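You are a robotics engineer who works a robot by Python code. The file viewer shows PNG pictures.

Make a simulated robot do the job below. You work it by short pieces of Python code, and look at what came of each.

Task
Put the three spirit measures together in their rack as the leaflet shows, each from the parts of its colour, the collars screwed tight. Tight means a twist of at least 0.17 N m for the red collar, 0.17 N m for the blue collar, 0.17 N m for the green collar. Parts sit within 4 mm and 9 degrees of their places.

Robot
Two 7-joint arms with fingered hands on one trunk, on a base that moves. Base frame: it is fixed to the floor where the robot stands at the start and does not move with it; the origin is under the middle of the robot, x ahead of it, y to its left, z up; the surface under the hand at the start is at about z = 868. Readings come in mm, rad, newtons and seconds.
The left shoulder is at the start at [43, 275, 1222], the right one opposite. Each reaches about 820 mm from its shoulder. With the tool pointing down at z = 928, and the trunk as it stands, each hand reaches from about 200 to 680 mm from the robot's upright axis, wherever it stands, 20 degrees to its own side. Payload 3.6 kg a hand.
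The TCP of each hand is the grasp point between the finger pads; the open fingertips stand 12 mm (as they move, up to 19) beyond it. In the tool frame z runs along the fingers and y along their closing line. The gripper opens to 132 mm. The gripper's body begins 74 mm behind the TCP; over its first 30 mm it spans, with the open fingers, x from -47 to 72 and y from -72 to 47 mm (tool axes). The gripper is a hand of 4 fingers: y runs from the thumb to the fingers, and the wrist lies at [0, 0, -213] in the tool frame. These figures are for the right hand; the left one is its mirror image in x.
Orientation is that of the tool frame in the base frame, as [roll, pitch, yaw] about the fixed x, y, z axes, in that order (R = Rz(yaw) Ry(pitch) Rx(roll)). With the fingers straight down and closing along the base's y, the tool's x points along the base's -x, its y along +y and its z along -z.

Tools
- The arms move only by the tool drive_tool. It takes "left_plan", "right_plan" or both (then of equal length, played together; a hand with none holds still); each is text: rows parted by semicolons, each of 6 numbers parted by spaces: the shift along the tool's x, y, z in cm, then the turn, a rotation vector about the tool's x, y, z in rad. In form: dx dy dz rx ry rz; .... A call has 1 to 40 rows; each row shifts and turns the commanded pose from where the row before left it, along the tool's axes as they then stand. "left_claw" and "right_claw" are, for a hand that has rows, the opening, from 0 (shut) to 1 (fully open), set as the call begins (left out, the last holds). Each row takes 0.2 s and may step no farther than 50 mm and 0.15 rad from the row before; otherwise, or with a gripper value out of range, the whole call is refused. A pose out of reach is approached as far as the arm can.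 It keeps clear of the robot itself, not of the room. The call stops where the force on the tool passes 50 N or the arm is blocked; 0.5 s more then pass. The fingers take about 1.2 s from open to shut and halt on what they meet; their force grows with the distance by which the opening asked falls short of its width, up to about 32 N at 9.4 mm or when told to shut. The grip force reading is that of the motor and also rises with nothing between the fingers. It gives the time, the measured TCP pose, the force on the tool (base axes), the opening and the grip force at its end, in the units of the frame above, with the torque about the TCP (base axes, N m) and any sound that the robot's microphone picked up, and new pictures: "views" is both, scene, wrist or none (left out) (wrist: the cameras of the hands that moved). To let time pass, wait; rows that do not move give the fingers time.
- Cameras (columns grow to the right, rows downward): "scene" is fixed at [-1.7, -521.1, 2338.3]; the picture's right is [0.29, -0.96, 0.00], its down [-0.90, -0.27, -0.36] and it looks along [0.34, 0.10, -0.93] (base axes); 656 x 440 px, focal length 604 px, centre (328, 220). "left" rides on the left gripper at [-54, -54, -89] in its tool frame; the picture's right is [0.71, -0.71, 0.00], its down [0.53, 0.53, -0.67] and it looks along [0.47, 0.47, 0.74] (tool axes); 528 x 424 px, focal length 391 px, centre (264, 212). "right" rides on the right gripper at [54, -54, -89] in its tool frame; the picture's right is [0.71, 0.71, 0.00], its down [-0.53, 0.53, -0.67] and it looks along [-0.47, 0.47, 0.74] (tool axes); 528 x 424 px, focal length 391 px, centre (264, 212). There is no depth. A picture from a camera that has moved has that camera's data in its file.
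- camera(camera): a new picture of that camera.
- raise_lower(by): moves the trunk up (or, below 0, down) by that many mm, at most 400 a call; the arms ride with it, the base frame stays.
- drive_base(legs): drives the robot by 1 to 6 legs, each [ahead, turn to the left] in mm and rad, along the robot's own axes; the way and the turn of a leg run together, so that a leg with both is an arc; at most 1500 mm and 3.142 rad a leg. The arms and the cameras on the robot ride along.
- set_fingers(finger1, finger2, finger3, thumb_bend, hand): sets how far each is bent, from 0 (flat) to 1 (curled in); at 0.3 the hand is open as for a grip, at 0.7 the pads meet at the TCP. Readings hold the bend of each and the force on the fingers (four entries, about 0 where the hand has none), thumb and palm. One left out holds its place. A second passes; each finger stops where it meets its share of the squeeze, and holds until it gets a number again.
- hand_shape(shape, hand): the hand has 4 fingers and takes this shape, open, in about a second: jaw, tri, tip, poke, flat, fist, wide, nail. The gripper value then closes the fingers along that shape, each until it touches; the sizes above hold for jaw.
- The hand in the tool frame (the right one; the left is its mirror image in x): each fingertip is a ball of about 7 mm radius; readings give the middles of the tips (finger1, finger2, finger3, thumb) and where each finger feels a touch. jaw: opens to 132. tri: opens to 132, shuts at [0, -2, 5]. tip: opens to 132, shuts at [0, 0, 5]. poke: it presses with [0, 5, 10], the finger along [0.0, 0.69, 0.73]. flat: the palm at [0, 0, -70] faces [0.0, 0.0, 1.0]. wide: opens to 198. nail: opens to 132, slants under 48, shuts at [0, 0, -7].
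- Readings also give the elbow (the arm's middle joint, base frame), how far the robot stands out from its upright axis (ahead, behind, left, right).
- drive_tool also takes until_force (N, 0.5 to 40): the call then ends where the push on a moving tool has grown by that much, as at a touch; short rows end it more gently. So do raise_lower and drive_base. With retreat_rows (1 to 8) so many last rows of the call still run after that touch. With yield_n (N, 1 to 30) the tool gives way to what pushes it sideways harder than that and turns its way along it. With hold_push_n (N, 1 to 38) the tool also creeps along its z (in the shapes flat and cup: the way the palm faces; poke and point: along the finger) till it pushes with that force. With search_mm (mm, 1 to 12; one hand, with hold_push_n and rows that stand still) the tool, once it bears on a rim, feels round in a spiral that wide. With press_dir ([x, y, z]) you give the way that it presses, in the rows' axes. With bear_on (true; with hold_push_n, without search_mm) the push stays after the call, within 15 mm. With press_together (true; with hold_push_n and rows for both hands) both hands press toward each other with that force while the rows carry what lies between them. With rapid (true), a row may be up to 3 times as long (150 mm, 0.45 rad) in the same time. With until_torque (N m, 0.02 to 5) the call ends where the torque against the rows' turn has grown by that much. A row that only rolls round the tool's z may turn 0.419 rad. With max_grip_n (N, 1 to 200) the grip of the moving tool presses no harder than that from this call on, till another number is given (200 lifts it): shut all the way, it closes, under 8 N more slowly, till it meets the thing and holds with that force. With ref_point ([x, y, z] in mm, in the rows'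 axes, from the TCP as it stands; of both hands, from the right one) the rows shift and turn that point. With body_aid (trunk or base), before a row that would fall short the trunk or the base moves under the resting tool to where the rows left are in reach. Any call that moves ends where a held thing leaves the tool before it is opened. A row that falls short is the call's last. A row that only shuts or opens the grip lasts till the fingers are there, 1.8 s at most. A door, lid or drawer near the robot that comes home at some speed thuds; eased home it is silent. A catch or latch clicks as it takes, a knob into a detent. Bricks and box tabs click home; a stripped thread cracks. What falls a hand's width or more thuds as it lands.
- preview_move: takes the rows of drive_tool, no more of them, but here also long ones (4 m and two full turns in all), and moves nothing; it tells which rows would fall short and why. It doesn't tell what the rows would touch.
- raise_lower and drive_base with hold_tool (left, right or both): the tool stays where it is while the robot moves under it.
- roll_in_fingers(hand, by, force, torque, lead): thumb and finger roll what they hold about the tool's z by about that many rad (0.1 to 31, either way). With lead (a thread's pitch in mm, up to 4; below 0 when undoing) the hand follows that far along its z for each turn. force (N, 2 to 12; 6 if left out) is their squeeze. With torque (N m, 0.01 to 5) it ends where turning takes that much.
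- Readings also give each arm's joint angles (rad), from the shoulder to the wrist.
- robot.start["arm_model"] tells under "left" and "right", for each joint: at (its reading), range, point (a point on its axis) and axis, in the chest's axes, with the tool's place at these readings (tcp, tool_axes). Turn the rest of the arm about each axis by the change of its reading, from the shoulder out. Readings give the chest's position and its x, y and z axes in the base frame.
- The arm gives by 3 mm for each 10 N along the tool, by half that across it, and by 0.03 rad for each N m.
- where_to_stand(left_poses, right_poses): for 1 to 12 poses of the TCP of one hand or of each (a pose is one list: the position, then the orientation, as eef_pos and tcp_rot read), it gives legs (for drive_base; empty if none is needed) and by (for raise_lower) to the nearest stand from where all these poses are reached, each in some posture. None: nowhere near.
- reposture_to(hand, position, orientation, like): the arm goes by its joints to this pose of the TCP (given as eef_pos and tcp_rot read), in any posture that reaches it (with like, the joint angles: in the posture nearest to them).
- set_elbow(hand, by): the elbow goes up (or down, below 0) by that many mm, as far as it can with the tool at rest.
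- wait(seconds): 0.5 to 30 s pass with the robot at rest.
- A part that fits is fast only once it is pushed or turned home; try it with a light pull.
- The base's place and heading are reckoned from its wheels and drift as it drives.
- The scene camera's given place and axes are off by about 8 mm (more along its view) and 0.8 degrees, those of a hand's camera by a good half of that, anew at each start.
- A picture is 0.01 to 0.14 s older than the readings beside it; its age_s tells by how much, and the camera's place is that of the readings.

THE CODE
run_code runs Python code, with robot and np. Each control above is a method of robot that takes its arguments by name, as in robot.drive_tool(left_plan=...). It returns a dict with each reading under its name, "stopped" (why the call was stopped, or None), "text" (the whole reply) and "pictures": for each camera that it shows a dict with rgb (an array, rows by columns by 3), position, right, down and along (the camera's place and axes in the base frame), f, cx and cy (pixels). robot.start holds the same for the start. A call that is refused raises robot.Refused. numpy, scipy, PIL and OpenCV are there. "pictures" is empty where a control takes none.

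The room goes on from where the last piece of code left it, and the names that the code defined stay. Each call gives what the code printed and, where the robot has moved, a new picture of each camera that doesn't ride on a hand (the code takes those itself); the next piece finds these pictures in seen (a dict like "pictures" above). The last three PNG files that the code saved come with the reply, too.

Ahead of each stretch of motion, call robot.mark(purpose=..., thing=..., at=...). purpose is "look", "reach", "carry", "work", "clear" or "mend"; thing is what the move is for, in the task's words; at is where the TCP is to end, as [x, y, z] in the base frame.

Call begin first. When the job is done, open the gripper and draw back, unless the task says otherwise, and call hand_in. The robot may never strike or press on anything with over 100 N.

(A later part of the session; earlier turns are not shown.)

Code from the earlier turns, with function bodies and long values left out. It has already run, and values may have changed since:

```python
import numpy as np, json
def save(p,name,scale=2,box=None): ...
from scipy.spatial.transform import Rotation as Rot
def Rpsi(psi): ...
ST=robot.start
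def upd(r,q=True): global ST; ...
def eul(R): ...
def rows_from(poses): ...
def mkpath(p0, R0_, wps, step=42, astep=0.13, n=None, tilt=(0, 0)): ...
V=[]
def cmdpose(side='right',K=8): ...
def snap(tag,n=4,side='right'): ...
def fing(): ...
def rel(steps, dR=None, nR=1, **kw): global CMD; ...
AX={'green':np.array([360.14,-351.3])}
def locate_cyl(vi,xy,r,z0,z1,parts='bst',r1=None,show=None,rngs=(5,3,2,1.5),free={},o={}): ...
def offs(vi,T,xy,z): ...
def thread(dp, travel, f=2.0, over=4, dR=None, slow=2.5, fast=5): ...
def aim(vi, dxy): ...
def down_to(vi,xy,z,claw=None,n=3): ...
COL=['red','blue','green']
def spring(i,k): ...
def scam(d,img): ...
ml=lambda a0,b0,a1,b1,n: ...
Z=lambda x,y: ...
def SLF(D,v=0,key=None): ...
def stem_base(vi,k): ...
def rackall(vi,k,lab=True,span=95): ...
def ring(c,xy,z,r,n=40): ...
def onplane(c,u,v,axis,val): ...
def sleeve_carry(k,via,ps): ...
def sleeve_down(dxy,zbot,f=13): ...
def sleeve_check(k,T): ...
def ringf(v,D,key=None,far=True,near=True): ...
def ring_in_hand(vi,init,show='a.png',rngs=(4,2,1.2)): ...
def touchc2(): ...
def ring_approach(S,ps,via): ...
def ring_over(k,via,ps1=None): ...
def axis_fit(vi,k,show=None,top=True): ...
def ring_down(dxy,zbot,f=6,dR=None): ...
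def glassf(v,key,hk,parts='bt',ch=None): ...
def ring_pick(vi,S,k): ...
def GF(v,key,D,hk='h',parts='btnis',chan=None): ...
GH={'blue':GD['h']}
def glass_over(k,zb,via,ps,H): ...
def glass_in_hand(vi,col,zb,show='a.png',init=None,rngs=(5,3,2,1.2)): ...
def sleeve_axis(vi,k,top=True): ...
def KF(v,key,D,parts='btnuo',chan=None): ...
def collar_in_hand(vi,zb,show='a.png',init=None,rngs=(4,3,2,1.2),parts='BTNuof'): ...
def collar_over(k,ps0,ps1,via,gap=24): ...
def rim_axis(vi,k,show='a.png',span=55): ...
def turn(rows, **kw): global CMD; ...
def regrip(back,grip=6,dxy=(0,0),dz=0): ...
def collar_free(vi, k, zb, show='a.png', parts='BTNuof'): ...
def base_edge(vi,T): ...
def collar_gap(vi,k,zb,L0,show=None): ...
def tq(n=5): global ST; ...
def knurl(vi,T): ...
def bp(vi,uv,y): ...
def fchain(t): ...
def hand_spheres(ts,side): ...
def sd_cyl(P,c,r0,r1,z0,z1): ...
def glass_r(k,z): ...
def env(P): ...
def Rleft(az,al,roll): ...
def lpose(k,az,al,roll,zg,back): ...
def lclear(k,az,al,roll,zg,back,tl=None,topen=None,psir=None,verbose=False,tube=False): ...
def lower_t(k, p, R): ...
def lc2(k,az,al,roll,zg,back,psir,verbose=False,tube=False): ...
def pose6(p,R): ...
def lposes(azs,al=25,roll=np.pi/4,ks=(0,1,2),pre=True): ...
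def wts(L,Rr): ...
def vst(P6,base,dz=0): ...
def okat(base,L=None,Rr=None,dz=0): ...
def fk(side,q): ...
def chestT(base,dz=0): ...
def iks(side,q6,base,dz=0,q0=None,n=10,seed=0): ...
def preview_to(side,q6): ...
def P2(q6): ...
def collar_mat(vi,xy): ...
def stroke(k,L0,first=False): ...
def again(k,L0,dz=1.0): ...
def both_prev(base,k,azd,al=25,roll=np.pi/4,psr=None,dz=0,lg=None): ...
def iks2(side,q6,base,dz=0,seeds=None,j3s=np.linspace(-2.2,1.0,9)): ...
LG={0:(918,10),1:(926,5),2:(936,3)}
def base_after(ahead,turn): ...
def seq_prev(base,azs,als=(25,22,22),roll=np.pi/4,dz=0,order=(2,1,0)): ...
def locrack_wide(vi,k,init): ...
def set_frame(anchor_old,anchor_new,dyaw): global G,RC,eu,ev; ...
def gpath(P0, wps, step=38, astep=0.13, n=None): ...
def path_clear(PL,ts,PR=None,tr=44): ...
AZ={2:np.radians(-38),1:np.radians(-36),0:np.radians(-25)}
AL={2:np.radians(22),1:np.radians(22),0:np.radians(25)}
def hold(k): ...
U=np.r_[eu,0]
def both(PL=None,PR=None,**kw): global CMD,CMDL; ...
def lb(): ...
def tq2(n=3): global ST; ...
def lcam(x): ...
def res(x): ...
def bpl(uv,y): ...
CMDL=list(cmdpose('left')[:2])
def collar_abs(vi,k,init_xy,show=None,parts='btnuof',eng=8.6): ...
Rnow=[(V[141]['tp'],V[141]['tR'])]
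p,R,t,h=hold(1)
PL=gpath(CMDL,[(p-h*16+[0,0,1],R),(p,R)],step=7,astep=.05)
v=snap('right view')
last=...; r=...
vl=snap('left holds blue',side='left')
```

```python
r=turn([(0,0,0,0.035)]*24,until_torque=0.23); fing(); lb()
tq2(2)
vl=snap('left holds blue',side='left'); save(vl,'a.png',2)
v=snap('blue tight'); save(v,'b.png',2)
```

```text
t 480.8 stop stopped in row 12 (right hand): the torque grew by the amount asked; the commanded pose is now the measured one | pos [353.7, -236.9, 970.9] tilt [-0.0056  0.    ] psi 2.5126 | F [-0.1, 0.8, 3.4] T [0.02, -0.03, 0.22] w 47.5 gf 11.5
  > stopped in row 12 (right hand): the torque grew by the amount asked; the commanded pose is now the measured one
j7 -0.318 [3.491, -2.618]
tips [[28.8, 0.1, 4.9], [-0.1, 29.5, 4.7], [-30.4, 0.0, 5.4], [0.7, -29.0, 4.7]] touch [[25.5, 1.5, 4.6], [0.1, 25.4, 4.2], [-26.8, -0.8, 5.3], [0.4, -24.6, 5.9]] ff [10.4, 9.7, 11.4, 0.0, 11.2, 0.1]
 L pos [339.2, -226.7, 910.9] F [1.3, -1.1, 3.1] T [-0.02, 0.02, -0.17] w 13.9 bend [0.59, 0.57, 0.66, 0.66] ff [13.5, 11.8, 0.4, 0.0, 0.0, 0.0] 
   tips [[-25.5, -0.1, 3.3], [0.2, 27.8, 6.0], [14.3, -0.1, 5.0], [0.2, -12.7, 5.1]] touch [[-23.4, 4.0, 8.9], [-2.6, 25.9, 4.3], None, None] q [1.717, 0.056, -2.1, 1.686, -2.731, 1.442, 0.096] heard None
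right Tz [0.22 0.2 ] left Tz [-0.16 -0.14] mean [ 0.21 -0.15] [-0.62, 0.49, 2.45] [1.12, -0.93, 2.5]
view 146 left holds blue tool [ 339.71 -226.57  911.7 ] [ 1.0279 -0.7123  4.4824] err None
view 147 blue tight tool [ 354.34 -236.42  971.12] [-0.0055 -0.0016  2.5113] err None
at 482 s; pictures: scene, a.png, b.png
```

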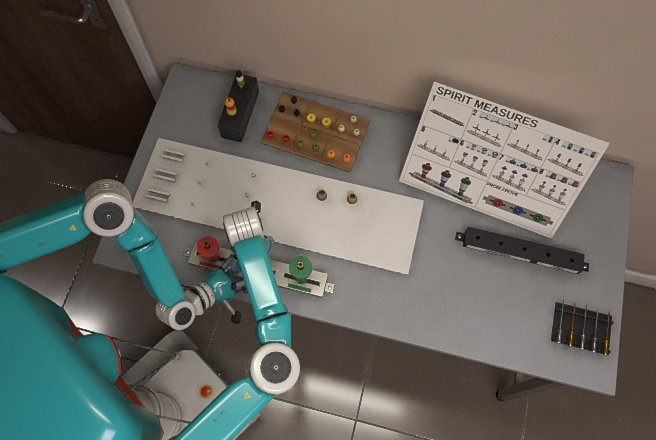

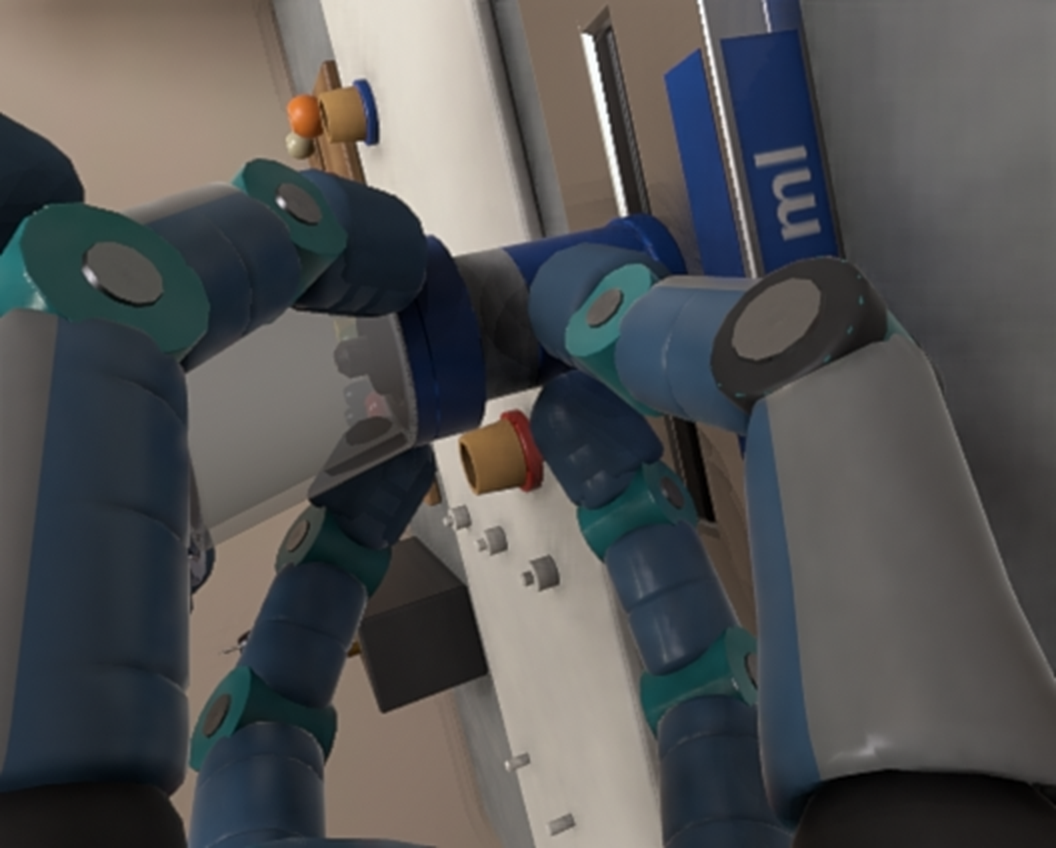

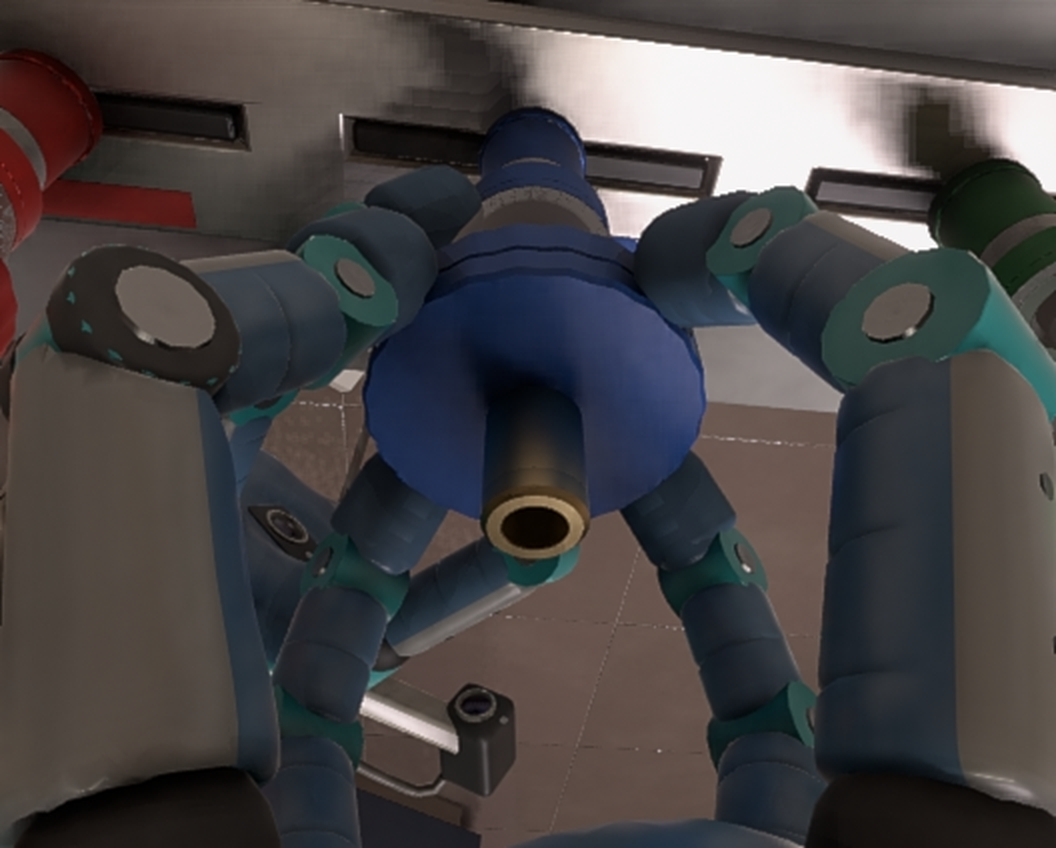

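```python
AX['red']=AX['red']+[1.6,0.3]; print(AX)
def lc3(k,az,al,zg,back,tl,psir,tu=None,verbose=False):
    p,R,t=lpose(k,az,al,np.pi/4,zg,back); tu=tu or t-1.5
    S,Rr,Lb=hand_spheres([tu,tu,tl,tl],'left'); W=S@R.T+p; out={}
    for nm,D in env(W).items():
        m=np.ones(len(D),bool)
        if nm=='body%d'%k: m=np.array([l[:2] in('f2','f3') for l in Lb]); D=D+1.5
        i=np.argmin((D-Rr)[m]); out[nm]=((D-Rr)[m][i],Lb[m][i])
    top=912.6+GH[COL[k]]; S2,R2,L2=hand_spheres([30]*4,'right'); best=(1e9,'')
    for ps in psir:
        W2=S2@Rpsi(ps).T+np.r_[AX[COL[k]],top+6.5]; DD=np.linalg.norm(W[:,None]-W2[None],axis=2)-Rr[:,None]-R2[None]; i,j=np.unravel_index(DD.argmin(),DD.shape)
        if DD[i,j]<best[0]: best=(DD[i,j],Lb[i]+'/'+L2[j])
    out['right']=best
    if verbose: print('t',round(t,1),{k_:(round(float(v_[0]),1),str(v_[1])) for k_,v_ in out.items() if v_[0]<15})
    return min(min(v_[0] for k_,v_ in out.items() if k_!='body%d'%k),out['body%d'%k][0]+2.5)
az=np.radians(-25); ps=[az+np.pi/2+d_ for d_ in(-.22,0,.22)]
for back in(6,7.5,9,10.5):
  for tl in(7,10):
    best=max((lc3(0,az,np.radians(al),zg,back,tl,ps),al,zg) for al in(18,21,24,27,30) for zg in(917.5,918.5,919.5,920.5))
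    print(back,tl,np.round(best,1),end=' '); lc3(0,az,np.radians(best[1]),best[2],back,tl,ps,verbose=True)
print('blue as done',end=' '); lc3(1,AZ[1],AL[1],925.5+1.8,6,13,[2.9,2.7,2.5],verbose=True)
```

```text
{'green': array([ 358.6, -350.9]), 'red': array([ 350.1837771 , -120.14235116]), 'blue': array([ 354.7, -236.2])}
6 7 [  1.9  27.  918.5] t 27.9 {'table': (12.3, 'f2_1'), 'rack': (2.8, 'f2_1'), 'body0': (-0.3, 'f3_2t'), 'collar0': (1.9, 'f0_1'), 'right': (4.1, 'f1_1/f2_2t')}
6 10 [  1.8  30.  917.5] t 27.9 {'table': (11.6, 'f3_2'), 'rack': (2.1, 'f2_1'), 'body0': (2.4, 'f2_2t'), 'collar0': (1.8, 'f0_1'), 'right': (3.4, 'f1_1/f2_2t')}
7.5 7 [  2.3  24.  919.5] t 27.1 {'table': (12.4, 'f2_1'), 'rack': (2.9, 'f2_1'), 'body0': (-0.1, 'f3_2t'), 'collar0': (2.3, 'f1_1'), 'right': (5.1, 'f1_1/f2_2t')}
7.5 10 [  2.   30.  917.5] t 27.1 {'table': (12.0, 'f3_1'), 'rack': (2.5, 'f2_1'), 'body0': (3.6, 'f2_2t'), 'collar0': (2.0, 'f1_1'), 'right': (4.2, 'f1_1/f2_2t')}
9 7 [  2.8  27.  917.5] t 26.2 {'table': (12.3, 'f2_1'), 'rack': (2.8, 'f2_1'), 'body0': (2.1, 'f3_2t'), 'collar0': (3.0, 'f0_1'), 'right': (6.3, 'f0_1/f0_2t')}
9 10 [  2.3  27.  918.5] t 26.2 {'table': (12.1, 'f2_1'), 'rack': (2.6, 'f2_1'), 'body0': (3.6, 'f2_2t'), 'collar0': (2.3, 'f0_1'), 'right': (5.5, 'f0_1/f0_2t')}
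10.5 7 [  3.2  24.  918.5] t 25.1 {'table': (12.7, 'f2_1'), 'rack': (3.2, 'f2_1'), 'body0': (2.2, 'f3_2t'), 'collar0': (3.2, 'f1_1'), 'right': (7.2, 'f1_1/f2_2t')}
10.5 10 [  2.6  24.  919.5] t 25.1 {'table': (12.4, 'f2_1'), 'rack': (2.9, 'f2_1'), 'body0': (3.6, 'f2_2t'), 'collar0': (2.6, 'f1_1'), 'right': (6.4, 'f1_1/f2_2t')}
blue as done t 28.8 {'rack': (6.6, 'f2_1'), 'body1': (1.7, 'f2_2t'), 'collar1': (5.7, 'f1_1'), 'right': (6.3, 'f1_1/f3_2t')}
at 482 s; pictures: none, as the robot has not moved
```

```python
robot.mark(purpose='clear',thing='blue glass and collar',at=[355,-236,1015])
CMD=None
r=rel([(0,0,0)],claw=0.52)
r=upd(robot.set_fingers(finger1=0.51,finger2=0.51,hand='left')); lb()
CMDL=list(cmdpose('left')[:2]); print(CMDL[0])
p1,R1,t1,h1=hold(1); c0=CMDL[0]
x,y=CMD[0][:2]; p0=eul(CMD[1])[2]; b=AX['red']
for azd in(-25,-18,-32):
    LG[0]=(918.3,8); AL[0]=np.radians(26); AZ[0]=np.radians(azd); p,R,t,h=hold(0); PB=AZ[0]+np.pi/2+.2+2.55
    PL=gpath(CMDL,[(c0-h1*22+[0,0,2],CMDL[1]),(c0-h1*38-U*24+[0,0,5],R1),(p-h*36-U*20+[0,0,9],R),(p-h*30+[0,0,6],R)],step=19)
    PRr=mkpath(CMD[0],CMD[1],[(x,y,992,p0+.05),(x,y+6,1014,p0+.3),(x-2,y+55,1020,p0+.75),(b[0],b[1]-8,1014,PB-.15),(b[0],b[1],1006,PB)],step=22,astep=.148)
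    print(azd,len(PL),len(PRr)); path_clear(PL,[37,37,13,13],PRr,41)
    PX=PL+gpath(PL[-1],[(p+h*2,R)],step=10)[1:]; PY=PRr+gpath(PRr[-1],[(np.r_[b,960],Rpsi(PB))],step=20)[1:]
    n=max(len(PX),len(PY)); print(robot.preview_move(left_plan=rows_from(PX+[PX[-1]]*(n-len(PX))),right_plan=rows_from(PY+[PY[-1]]*(n-len(PY))))['text'].split('left fingertips')[0])
```

```text
t 482.9 stop None | pos [355.5, -237.5, 969.5] tilt [-0.0066 -0.004 ] psi 2.5036 | F [0.4, 0.3, -0.9] T [-0.04, 0.02, -0.03] w 67.4 gf 0.1
  > right_mean force: [0.11, 0.21, 1.37]
t 483.9 stop None | pos [354.8, -236.0, 970.1] tilt [-0.0066 -0.004 ] psi 2.5056 | F [0.2, 0.0, 0.0] T [0.01, 0.01, -0.01] w 68.0 gf 0.1
 L pos [339.3, -226.6, 911.0] F [0.6, 1.0, 0.7] T [-0.05, -0.01, -0.01] w 26.4 bend [0.51, 0.5, 0.66, 0.66] ff [0.1, 0.0, 0.1, 0.0, 0.0, 0.0] 
   tips [[-38.7, 0.0, 5.5], [-0.6, 39.6, 6.5], [14.3, -0.1, 5.0], [0.2, -12.7, 5.1]] touch None q [1.717, 0.056, -2.096, 1.684, -2.724, 1.445, 0.093] heard None
[ 339.52745401 -226.57876028  909.71810977]
-25 13 12
{'table': (15.2, 0, 'f2_1'), 'rack': (5.7, 0, 'f2_1'), 'body0': (16.2, 7, 'f1_2'), 'collar0': (11.5, 7, 'f1_2'), 'body1': (-0.6, 0, 'f2_2t'), 'collar1': (5.3, 0, 'f1_1'), 'right': (6.1, 0, 'palm')}
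every row is in reach

-18 13 13
{'table': (15.2, 0, 'f2_1'), 'rack': (5.7, 0, 'f2_1'), 'body0': (18.7, 12, 'f1_2t'), 'collar0': (14.9, 12, 'f1_2t'), 'body1': (-0.6, 0, 'f2_2t'), 'collar1': (5.3, 0, 'f1_1'), 'right': (6.1, 0, 'palm')}
every row is in reach

-32 13 12
{'table': (15.2, 0, 'f2_1'), 'rack': (5.7, 0, 'f2_1'), 'body0': (12.2, 7, 'f1_2'), 'collar0': (7.5, 7, 'f1_2'), 'body1': (-0.6, 0, 'f2_2t'), 'collar1': (5.3, 0, 'f1_1'), 'right': (6.1, 0, 'palm')}
every row is in reach
at 484 s; pictures: scene
```

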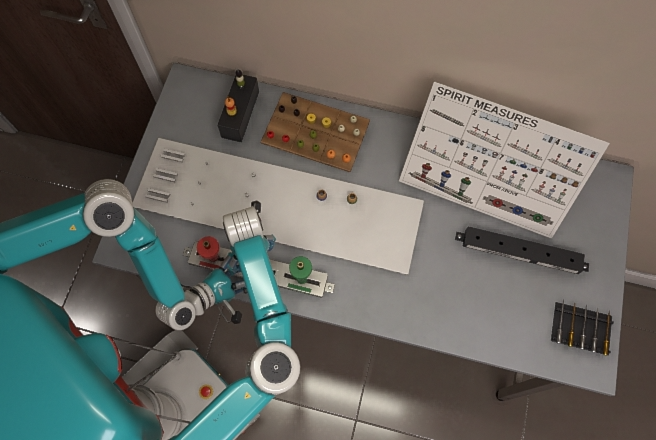

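```python
LG[0]=(918.3,8); AL[0]=np.radians(26); AZ[0]=np.radians(-22); p,R,t,h=hold(0); PB=AZ[0]+np.pi/2+.2+2.55
PL=gpath(CMDL,[(c0-h1*22+[0,0,2],CMDL[1]),(c0-h1*38-U*24+[0,0,5],R1),(p-h*36-U*20+[0,0,9],R),(p-h*30+[0,0,6],R)],step=19)
PRr=mkpath(CMD[0],CMD[1],[(x,y,992,p0+.05),(x,y+6,1014,p0+.3),(x-2,y+55,1020,p0+.75),(b[0],b[1]-8,1014,PB-.15),(b[0],b[1],1006,PB)],step=22,astep=.148)
path_clear(PL,[39,39,13,13],PRr,41)
robot.mark(purpose='reach',thing='red collar and glass',at=[*b,960])
r=both(PL,PRr)
v=snap('above red'); vi=len(V)-1; save(v,'b.png',2); print(ST['right_joint angles'],PB)
bb=collar_abs(vi,0,AX['red'],show='a.png',eng=7.8)
```

```text
{'table': (15.2, 0, 'f2_1'), 'rack': (5.7, 0, 'f2_1'), 'body0': (16.9, 7, 'f1_2'), 'collar0': (12.1, 7, 'f1_2t'), 'body1': (-0.6, 0, 'f2_2t'), 'collar1': (5.2, 0, 'f1_1'), 'right': (5.2, 0, 'f0_1')}
t 486.8 stop None | pos [350.5, -120.3, 1005.3] tilt [-0.0026 -0.005 ] psi -2.3496 | F [0.2, 0.7, -0.3] T [0.02, 0.02, 0.0] w 68.0 gf 0.1
 L pos [303.4, -101.1, 909.6] F [1.1, -0.3, 0.6] T [-0.02, 0.0, -0.01] w 25.9 bend [0.51, 0.51, 0.66, 0.66] ff [0.1, 0.1, 0.0, 0.1, 0.0, 0.0] 
   tips [[-38.3, 0.3, 5.2], [-0.1, 38.0, 5.2], [14.3, -0.1, 5.0], [0.2, -12.7, 5.1]] touch None q [1.805, 0.031, -2.175, 2.056, -2.47, 1.735, 0.468] heard None
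view 148 above red tool [ 350.01 -119.95 1005.85] [-0.0015 -0.0054  3.9337] err [-0.17  0.19 -0.15]
[1.55, 0.155, -1.14, 1.197, -1.693, 1.676, -1.532] 3.936823891356144
collar [ 350.88 -120.16] 943.08 inliers 117 from tool [ 0.87 -0.21]
at 487 s; pictures: scene, b.png, a.png
```

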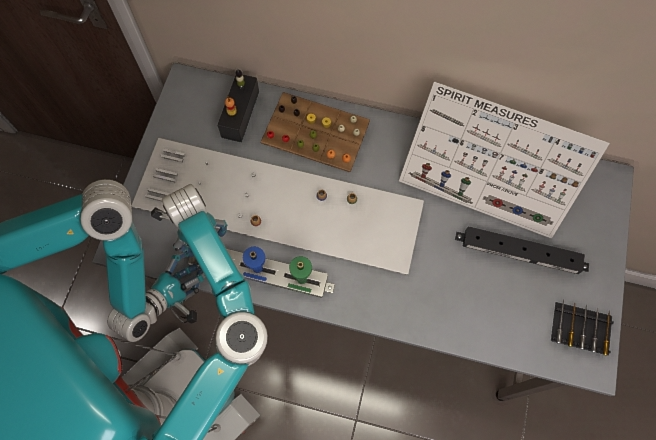

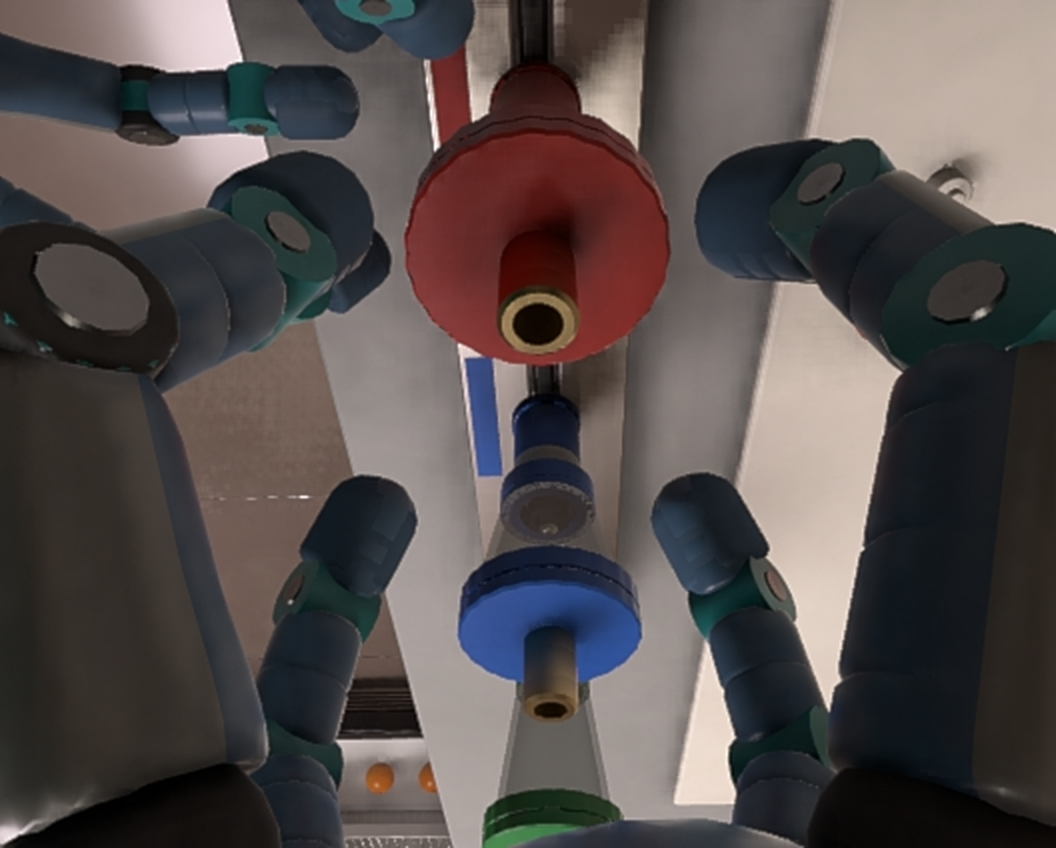

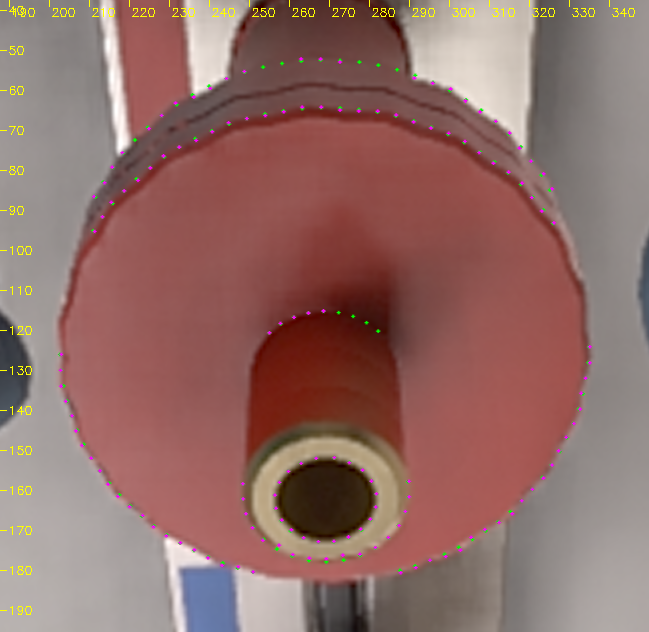

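```python
tg=np.array([350.6,-120.0,960.8])
PRr=mkpath(CMD[0],CMD[1],[(tg[0],tg[1],985,PB),(*tg,PB)],step=16)
Lnow=(np.array(ST['left_eef_pos']),CMDL[1])
path_clear([Lnow]*len(PRr),[38,38,13,13],PRr,38)
path_clear([Lnow]*14,[38,38,13,13],[(tg,Rpsi(PB-.2*i)) for i in range(14)],30)
r=both(None,PRr,right_claw=0.46)
v=snap('at red'); vi=len(V)-1; T,d=collar_gap(vi,0,16.8,33.1)
sh=V[vi]['tR']@np.r_[T[0][:2]-[0.2,.35],0]; print('offset',sh)
```

```text
{'table': (16.0, 4, 'f2_1'), 'rack': (15.3, 0, 'f2_1'), 'body0': (18.4, 4, 'f0_2t'), 'collar0': (14.3, 4, 'f0_2t'), 'right': (6.3, 4, 'f1_1')}
{'table': (16.0, 13, 'f2_1'), 'rack': (15.3, 0, 'f2_1'), 'body0': (18.4, 13, 'f0_2t'), 'collar0': (14.3, 13, 'f0_2t'), 'right': (6.4, 9, 'f1_1')}
t 488.1 stop None | pos [351.8, -120.4, 961.9] tilt [-0.0026 -0.005 ] psi -2.3516 | F [-0.2, 0.1, 0.1] T [0.02, 0.0, -0.02] w 61.5 gf 0.0
 L pos [303.9, -100.8, 909.1] F [0.3, -0.1, -0.8] T [-0.03, -0.02, -0.04] w 25.9 bend [0.51, 0.51, 0.66, 0.66] ff [0.0, 0.0, 0.0, 0.0, 0.1, 0.0] 
   tips [[-38.3, 0.3, 5.2], [-0.1, 38.0, 5.2], [14.3, -0.1, 5.0], [0.2, -12.7, 5.1]] touch None q [1.803, 0.031, -2.176, 2.056, -2.471, 1.735, 0.468] heard None
view 149 at red tool [ 351.75 -121.    961.25] [-0.0015 -0.0047  3.9319] err [ 1.15 -1.    0.45]
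149 [ 0.17 -1.09 18.05] [-0.0034 -0.0028 -1.    ] {'L': np.float64(33.651), 'k': array([0.007, 0.005])} 0.12 [6, 3, 21, 10] engaged 7.35
offset [-1.04492543  0.98812027  0.00237994]
at 488 s; pictures: scene
```

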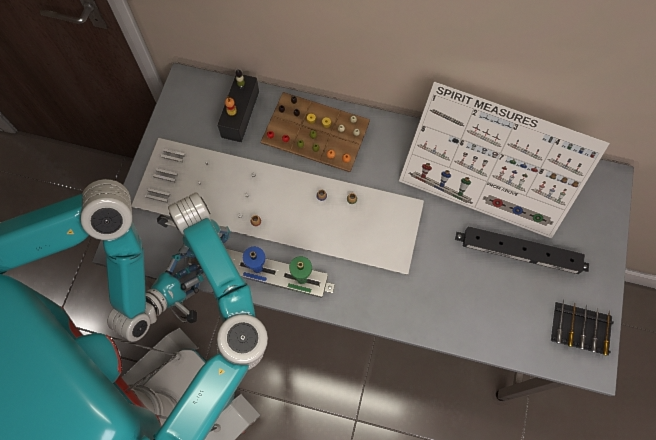

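```python
r=rel([(-0.7,0.7,-0.4),(0,0,0),(0,0,0)],claw=0,max_grip_n=11); fing()
robot.mark(purpose='work',thing='red collar and glass',at=[350.7,-120,960])
r=turn([(0,0,0,a) for a in [0.1,0.25,0.32,0.32,0.32,0.32,0.32,0.28,0.2,0.12]],hold_push_n=2); fing()
r=upd(robot.set_fingers(finger3=0.7,thumb_bend=0.7,hand='left')); lb()
v=snap('red seated'); vi=len(V)-1; save(v,'b.png',2); T,d=collar_gap(vi,0,17,32.6); bc=V[vi]['tp']+V[vi]['tR']@T[0]; print('collar at',bc.round(2))
vl=snap('left pre red',side='left'); save(vl,'a.png',2); print(CMDL[0])
```

```text
t 489.2 stop None | pos [350.6, -120.8, 960.5] tilt [-0.0026 -0.005 ] psi -2.3516 | F [0.5, -0.5, 0.0] T [0.03, -0.02, 0.04] w 48.4 gf 11.5
  > right_mean force: [-0.28, 0.0, -0.04]
tips [[31.7, -0.4, 5.6], [0.4, 30.9, 5.3], [-30.0, 0.5, 4.9], [0.1, -29.3, 5.4]] touch [[26.1, 1.1, 4.9], [0.7, 25.7, 5.7], [-26.2, -0.7, 4.6], [-0.1, -26.0, 4.7]] ff [8.4, 7.7, 8.6, 0.0, 7.7, 0.0]
t 491.6 stop None | pos [350.0, -119.7, 959.8] tilt [-0.0036 -0.001 ] psi 1.3876 | F [0.5, 0.4, 1.8] T [-0.01, -0.08, 0.11] w 48.0 gf 11.2
j7 0.998 [2.094, -4.014]
tips [[30.5, 0.3, 4.9], [-0.3, 29.7, 5.2], [-30.0, 0.5, 4.9], [0.1, -29.3, 5.4]] touch [[26.7, 0.7, 4.8], [0.0, 25.6, 5.9], [-26.0, -0.6, 4.6], [-0.3, -25.9, 5.5]] ff [10.3, 9.1, 9.9, 0.0, 9.4, 0.0]
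t 492.4 stop None | pos [350.1, -119.8, 959.7] tilt [-0.0036 -0.001 ] psi 1.3896 | F [0.5, 0.9, 1.6] T [0.02, -0.05, 0.07] w 48.0 gf 11.1
 L pos [301.8, -100.7, 910.0] F [0.6, 0.7, 0.3] T [0.05, 0.02, 0.02] w 24.1 bend [0.51, 0.51, 0.68, 0.7] ff [0.0, 0.0, 0.0, 0.0, 0.1, 0.0] 
   tips [[-38.3, 0.3, 5.2], [-0.1, 38.0, 5.2], [7.9, -0.2, 5.9], [0.7, -7.5, 6.3]] touch None q [1.803, 0.031, -2.175, 2.056, -2.471, 1.735, 0.466] heard None
view 150 red seated tool [ 350.01 -119.19  959.17] [-0.0034 -0.0026  1.3899] err None
150 [ 0.69  0.19 16.26] [ 0.0005  0.0072 -1.    ] {'L': np.float64(32.785), 'k': array([0.003, 0.001])} 0.1 [6, 8, 25, 11] engaged 8.22
collar at [ 349.77 -119.8   942.92]
view 151 left pre red tool [ 303.23 -101.71  910.97] [ 0.9678 -0.6883  4.7403] err None
[ 303.06834016 -101.10647899  909.42991315]
at 492 s; pictures: scene, b.png, a.png
```

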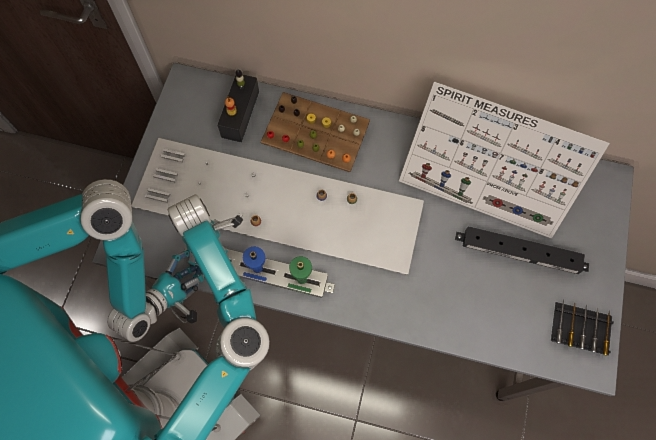

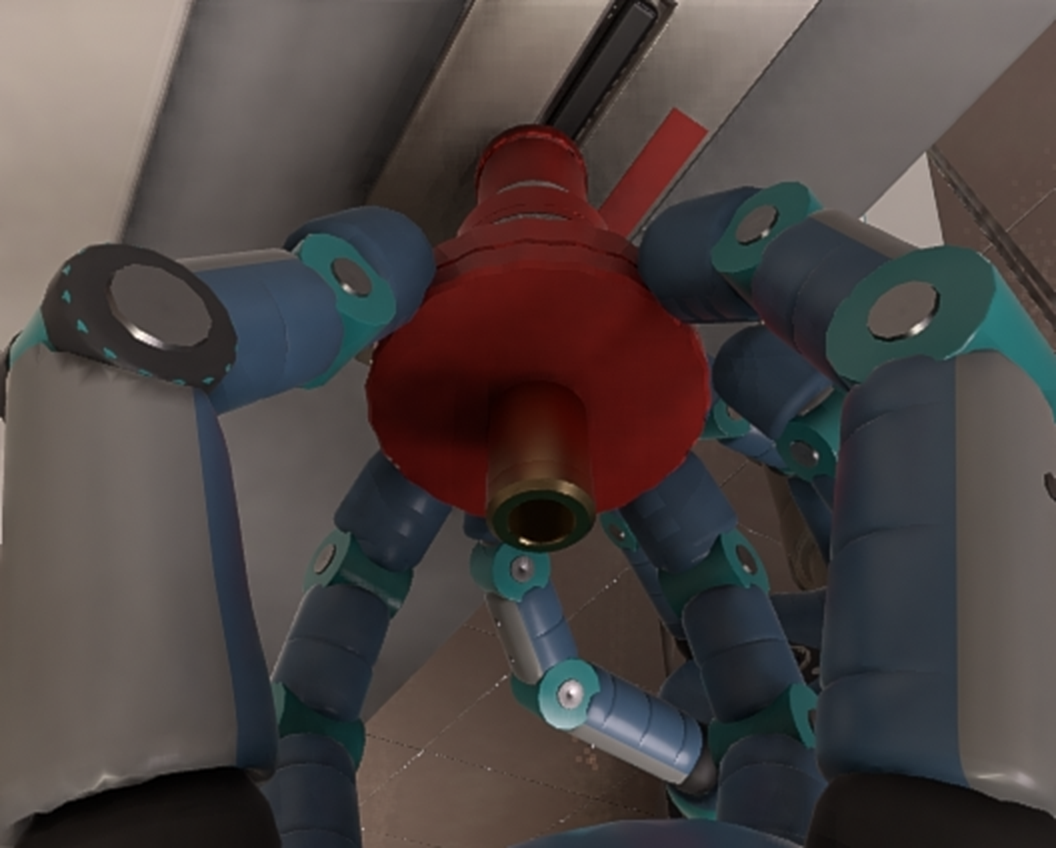

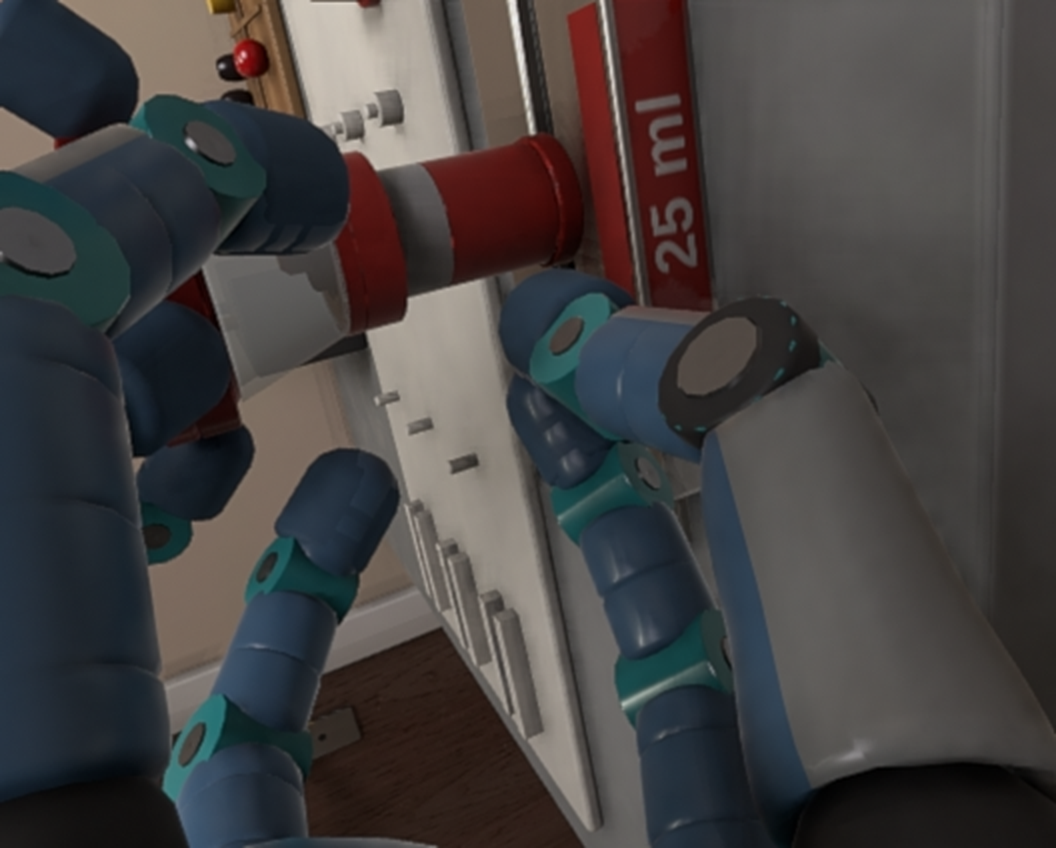

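```python
AX['red']=np.array([350.2,-119.9]); p,R,t,h=hold(0); print(p,t)
PL=gpath(CMDL,[(p-h*19+[0,0,0.8],R),(p-h*9+[0,0,-.6],R)],step=7,astep=.05)
path_clear(PL+[(p,R)],[38,38,7.7,7.7],[(V[150]['tp'],V[150]['tR'])],30)
r=both(PL,None,until_force=3)
vl=snap('left near red',side='left'); save(vl,'a.png',2)
lp=.5*(vl['tp']+np.array(ST['left_eef_pos'])); print('left is at',lp.round(2),'to go',(p-lp).round(2),'along',((p-lp)@h).round(2),'rot err',Rot.from_matrix(vl['tR']@R.T).as_rotvec().round(4))
```

```text
[ 330.9000787  -112.10232564  903.42991315] 26.84622878543652
{'table': (11.4, 5, 'f2_1'), 'rack': (1.9, 5, 'f2_1'), 'body0': (-0.2, 6, 'f2_2t'), 'collar0': (2.7, 6, 'f0_1'), 'right': (0.2, 6, 'f1_1')}
t 493.8 stop None | pos [350.1, -119.9, 959.7] tilt [-0.0036 -0.001 ] psi 1.3896 | F [1.6, -0.2, 2.4] T [0.03, -0.08, 0.08] w 48.0 gf 10.7
 L pos [322.0, -110.2, 901.7] F [-0.1, -0.1, -0.2] T [0.02, 0.02, -0.02] w 24.1 bend [0.51, 0.51, 0.68, 0.7] ff [0.0, 0.0, 0.0, 0.0, 0.0, 0.0] 
   tips [[-38.3, 0.3, 5.2], [-0.1, 38.0, 5.2], [7.9, -0.2, 5.9], [0.7, -7.5, 6.3]] touch None q [1.796, 0.051, -2.206, 1.998, -2.503, 1.669, 0.44] heard None
view 152 left near red tool [ 322.74 -108.77  902.64] [ 0.9679 -0.6867  4.7401] err None
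left is at [ 322.37 -109.48  902.17] to go [ 8.53 -2.62  1.26] along 8.89 rot err [ 0.002  -0.0007 -0.0009]
at 494 s; pictures: scene, a.png
```

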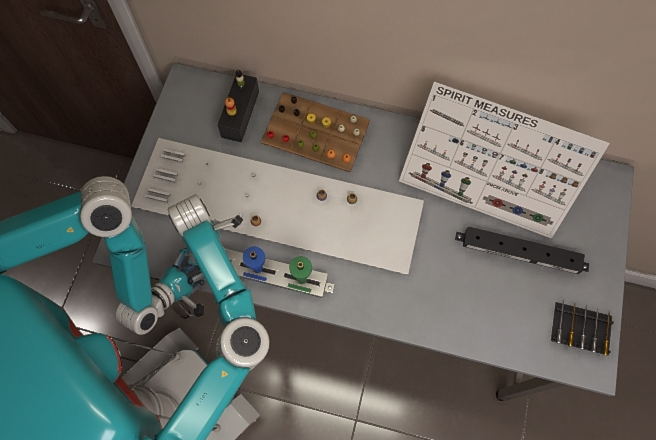

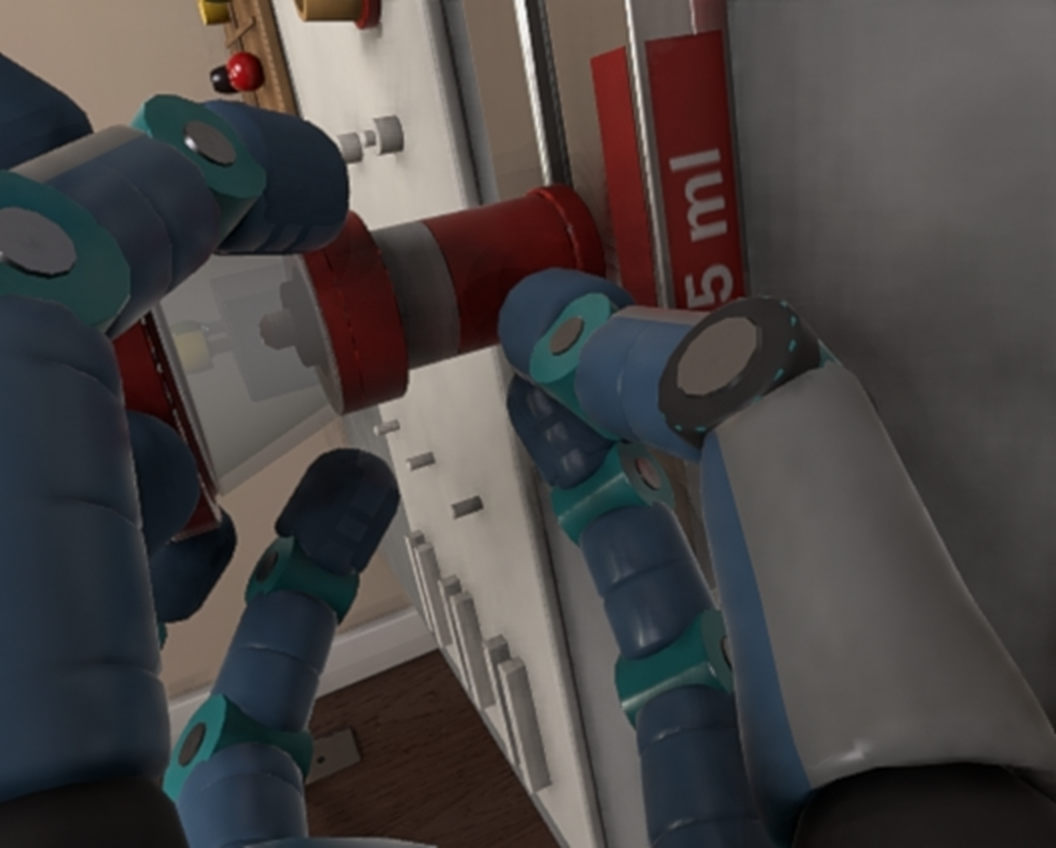

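```python
dlt=(p-lp)-h*0.6+[0,0,-0.5]
PL=gpath(CMDL,[(CMDL[0]+dlt,R)],step=3.2)
r=both(PL,None,until_force=3)
vl=snap('left at red',side='left'); save(vl,'a.png',2)
lp=.5*(vl['tp']+np.array(ST['left_eef_pos'])); print('left is at',lp.round(2),'to go',(p-lp).round(2),'along',((p-lp)@h).round(2))
v=snap('right view'); save(v,'b.png',2); fing()
```

```text
t 494.8 stop None | pos [350.1, -119.9, 959.7] tilt [-0.0036 -0.001 ] psi 1.3896 | F [0.7, 0.6, 2.2] T [0.0, -0.08, 0.1] w 48.0 gf 11.3
 L pos [331.3, -111.2, 903.3] F [-0.3, 0.1, -0.7] T [0.0, -0.03, 0.0] w 24.1 bend [0.51, 0.51, 0.68, 0.7] ff [0.0, 0.0, 0.0, 0.0, 0.0, 0.0] 
   tips [[-38.3, 0.3, 5.2], [-0.1, 38.0, 5.2], [7.9, -0.2, 5.9], [0.7, -7.5, 6.3]] touch None q [1.801, 0.066, -2.213, 1.991, -2.512, 1.649, 0.431] heard None
view 153 left at red tool [ 330.01 -110.11  905.48] [ 0.9709 -0.6893  4.7388] err None
left is at [ 330.65 -110.65  904.39] to go [ 0.25 -1.45 -0.96] along 0.77
view 154 right view tool [ 350.01 -119.24  959.13] [-0.0034 -0.0025  1.3899] err None
tips [[30.5, 0.3, 4.9], [-0.3, 29.7, 5.2], [-30.0, 0.5, 4.9], [0.1, -29.3, 5.4]] touch [[26.3, 0.9, 5.2], [0.2, 26.5, 4.6], [-26.0, -0.5, 4.5], [-0.3, -25.3, 5.0]] ff [10.1, 9.1, 9.8, 0.0, 9.4, 0.1]
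at 495 s; pictures: scene, a.png, b.png
```

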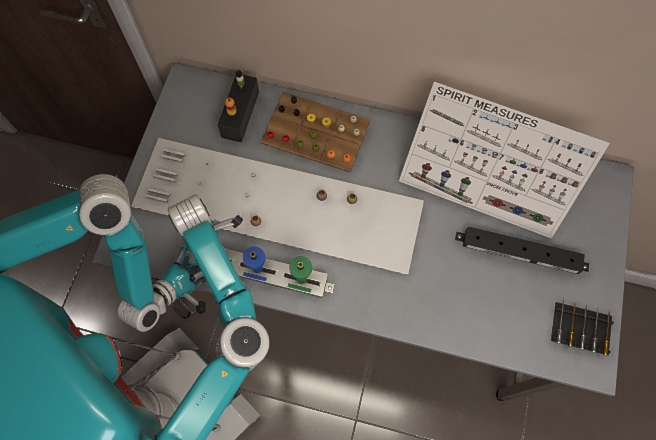

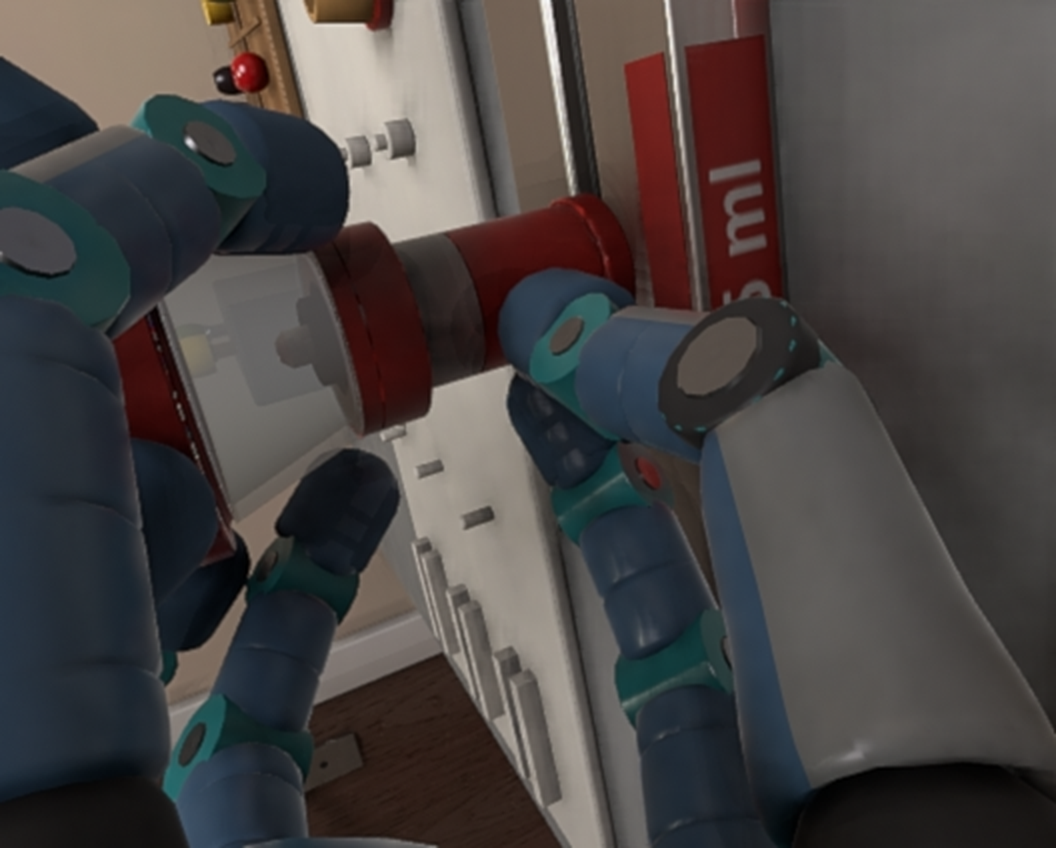

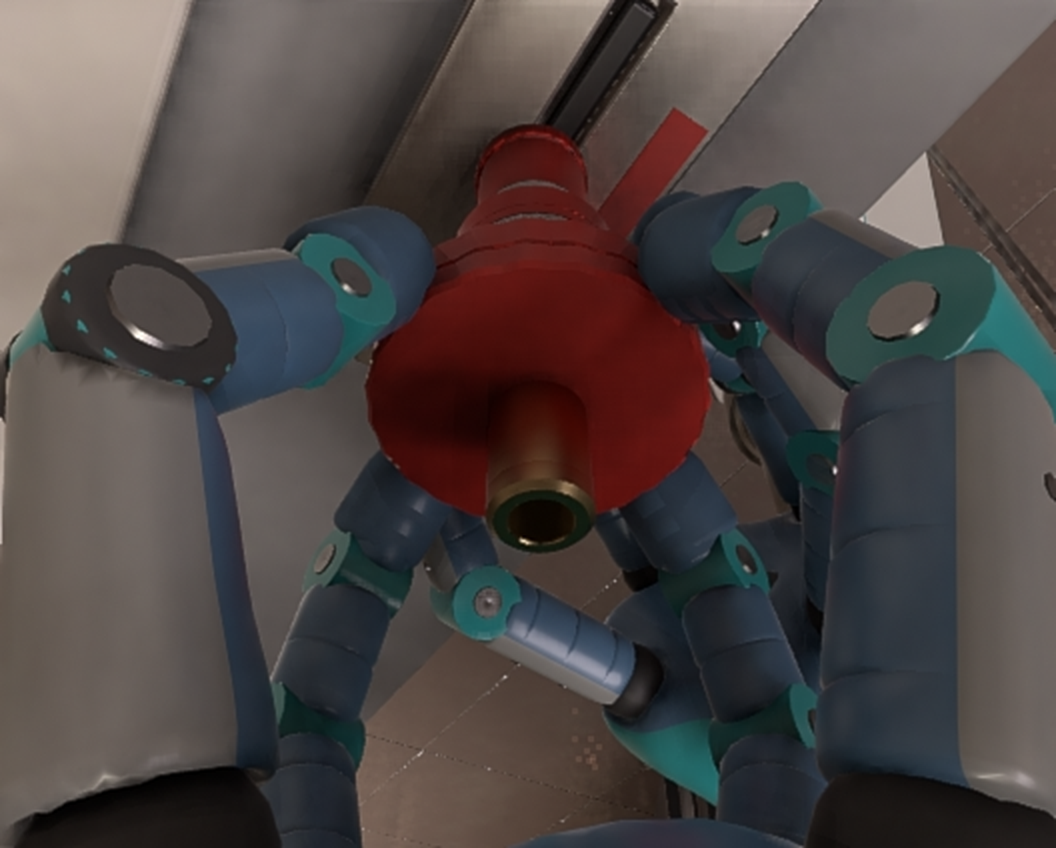

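```python
r=upd(robot.set_fingers(finger1=1.0,finger2=1.0,hand='left')); lb(); fing()
vl=snap('left holds red',side='left'); save(vl,'a.png',2)
v=snap('right view'); save(v,'b.png',2)
```

```text
t 495.7 stop None | pos [350.0, -119.7, 959.7] tilt [-0.0036 -0.001 ] psi 1.3896 | F [0.5, 1.0, 2.5] T [0.01, -0.05, 0.05] w 48.0 gf 11.2
 L pos [331.1, -111.5, 903.4] F [1.1, -0.7, -0.5] T [0.07, -0.02, -0.03] w 14.0 bend [0.57, 0.59, 0.68, 0.7] ff [11.7, 10.9, 0.0, 0.0, 0.0, 0.1] 
   tips [[-27.5, 0.5, 6.1], [-0.8, 25.9, 5.1], [7.9, -0.2, 5.9], [0.7, -7.5, 6.3]] touch [[-27.1, 4.2, 10.9], [-3.5, 24.5, 11.2], None, None] q [1.801, 0.065, -2.211, 1.991, -2.512, 1.648, 0.429] heard None
tips [[30.5, 0.3, 4.9], [-0.3, 29.7, 5.2], [-30.0, 0.5, 4.9], [0.1, -29.3, 5.4]] touch [[25.5, 1.5, 4.6], [0.0, 25.8, 5.7], [-26.2, -0.2, 5.1], [-0.4, -25.9, 5.5]] ff [9.9, 9.1, 10.3, 0.1, 9.4, 0.0]
view 155 left holds red tool [ 329.76 -110.4   905.62] [ 0.971  -0.6886  4.7375] err None
view 156 right view tool [ 349.91 -119.03  959.13] [-0.0034 -0.0026  1.3899] err None
at 496 s; pictures: scene, a.png, b.png
```

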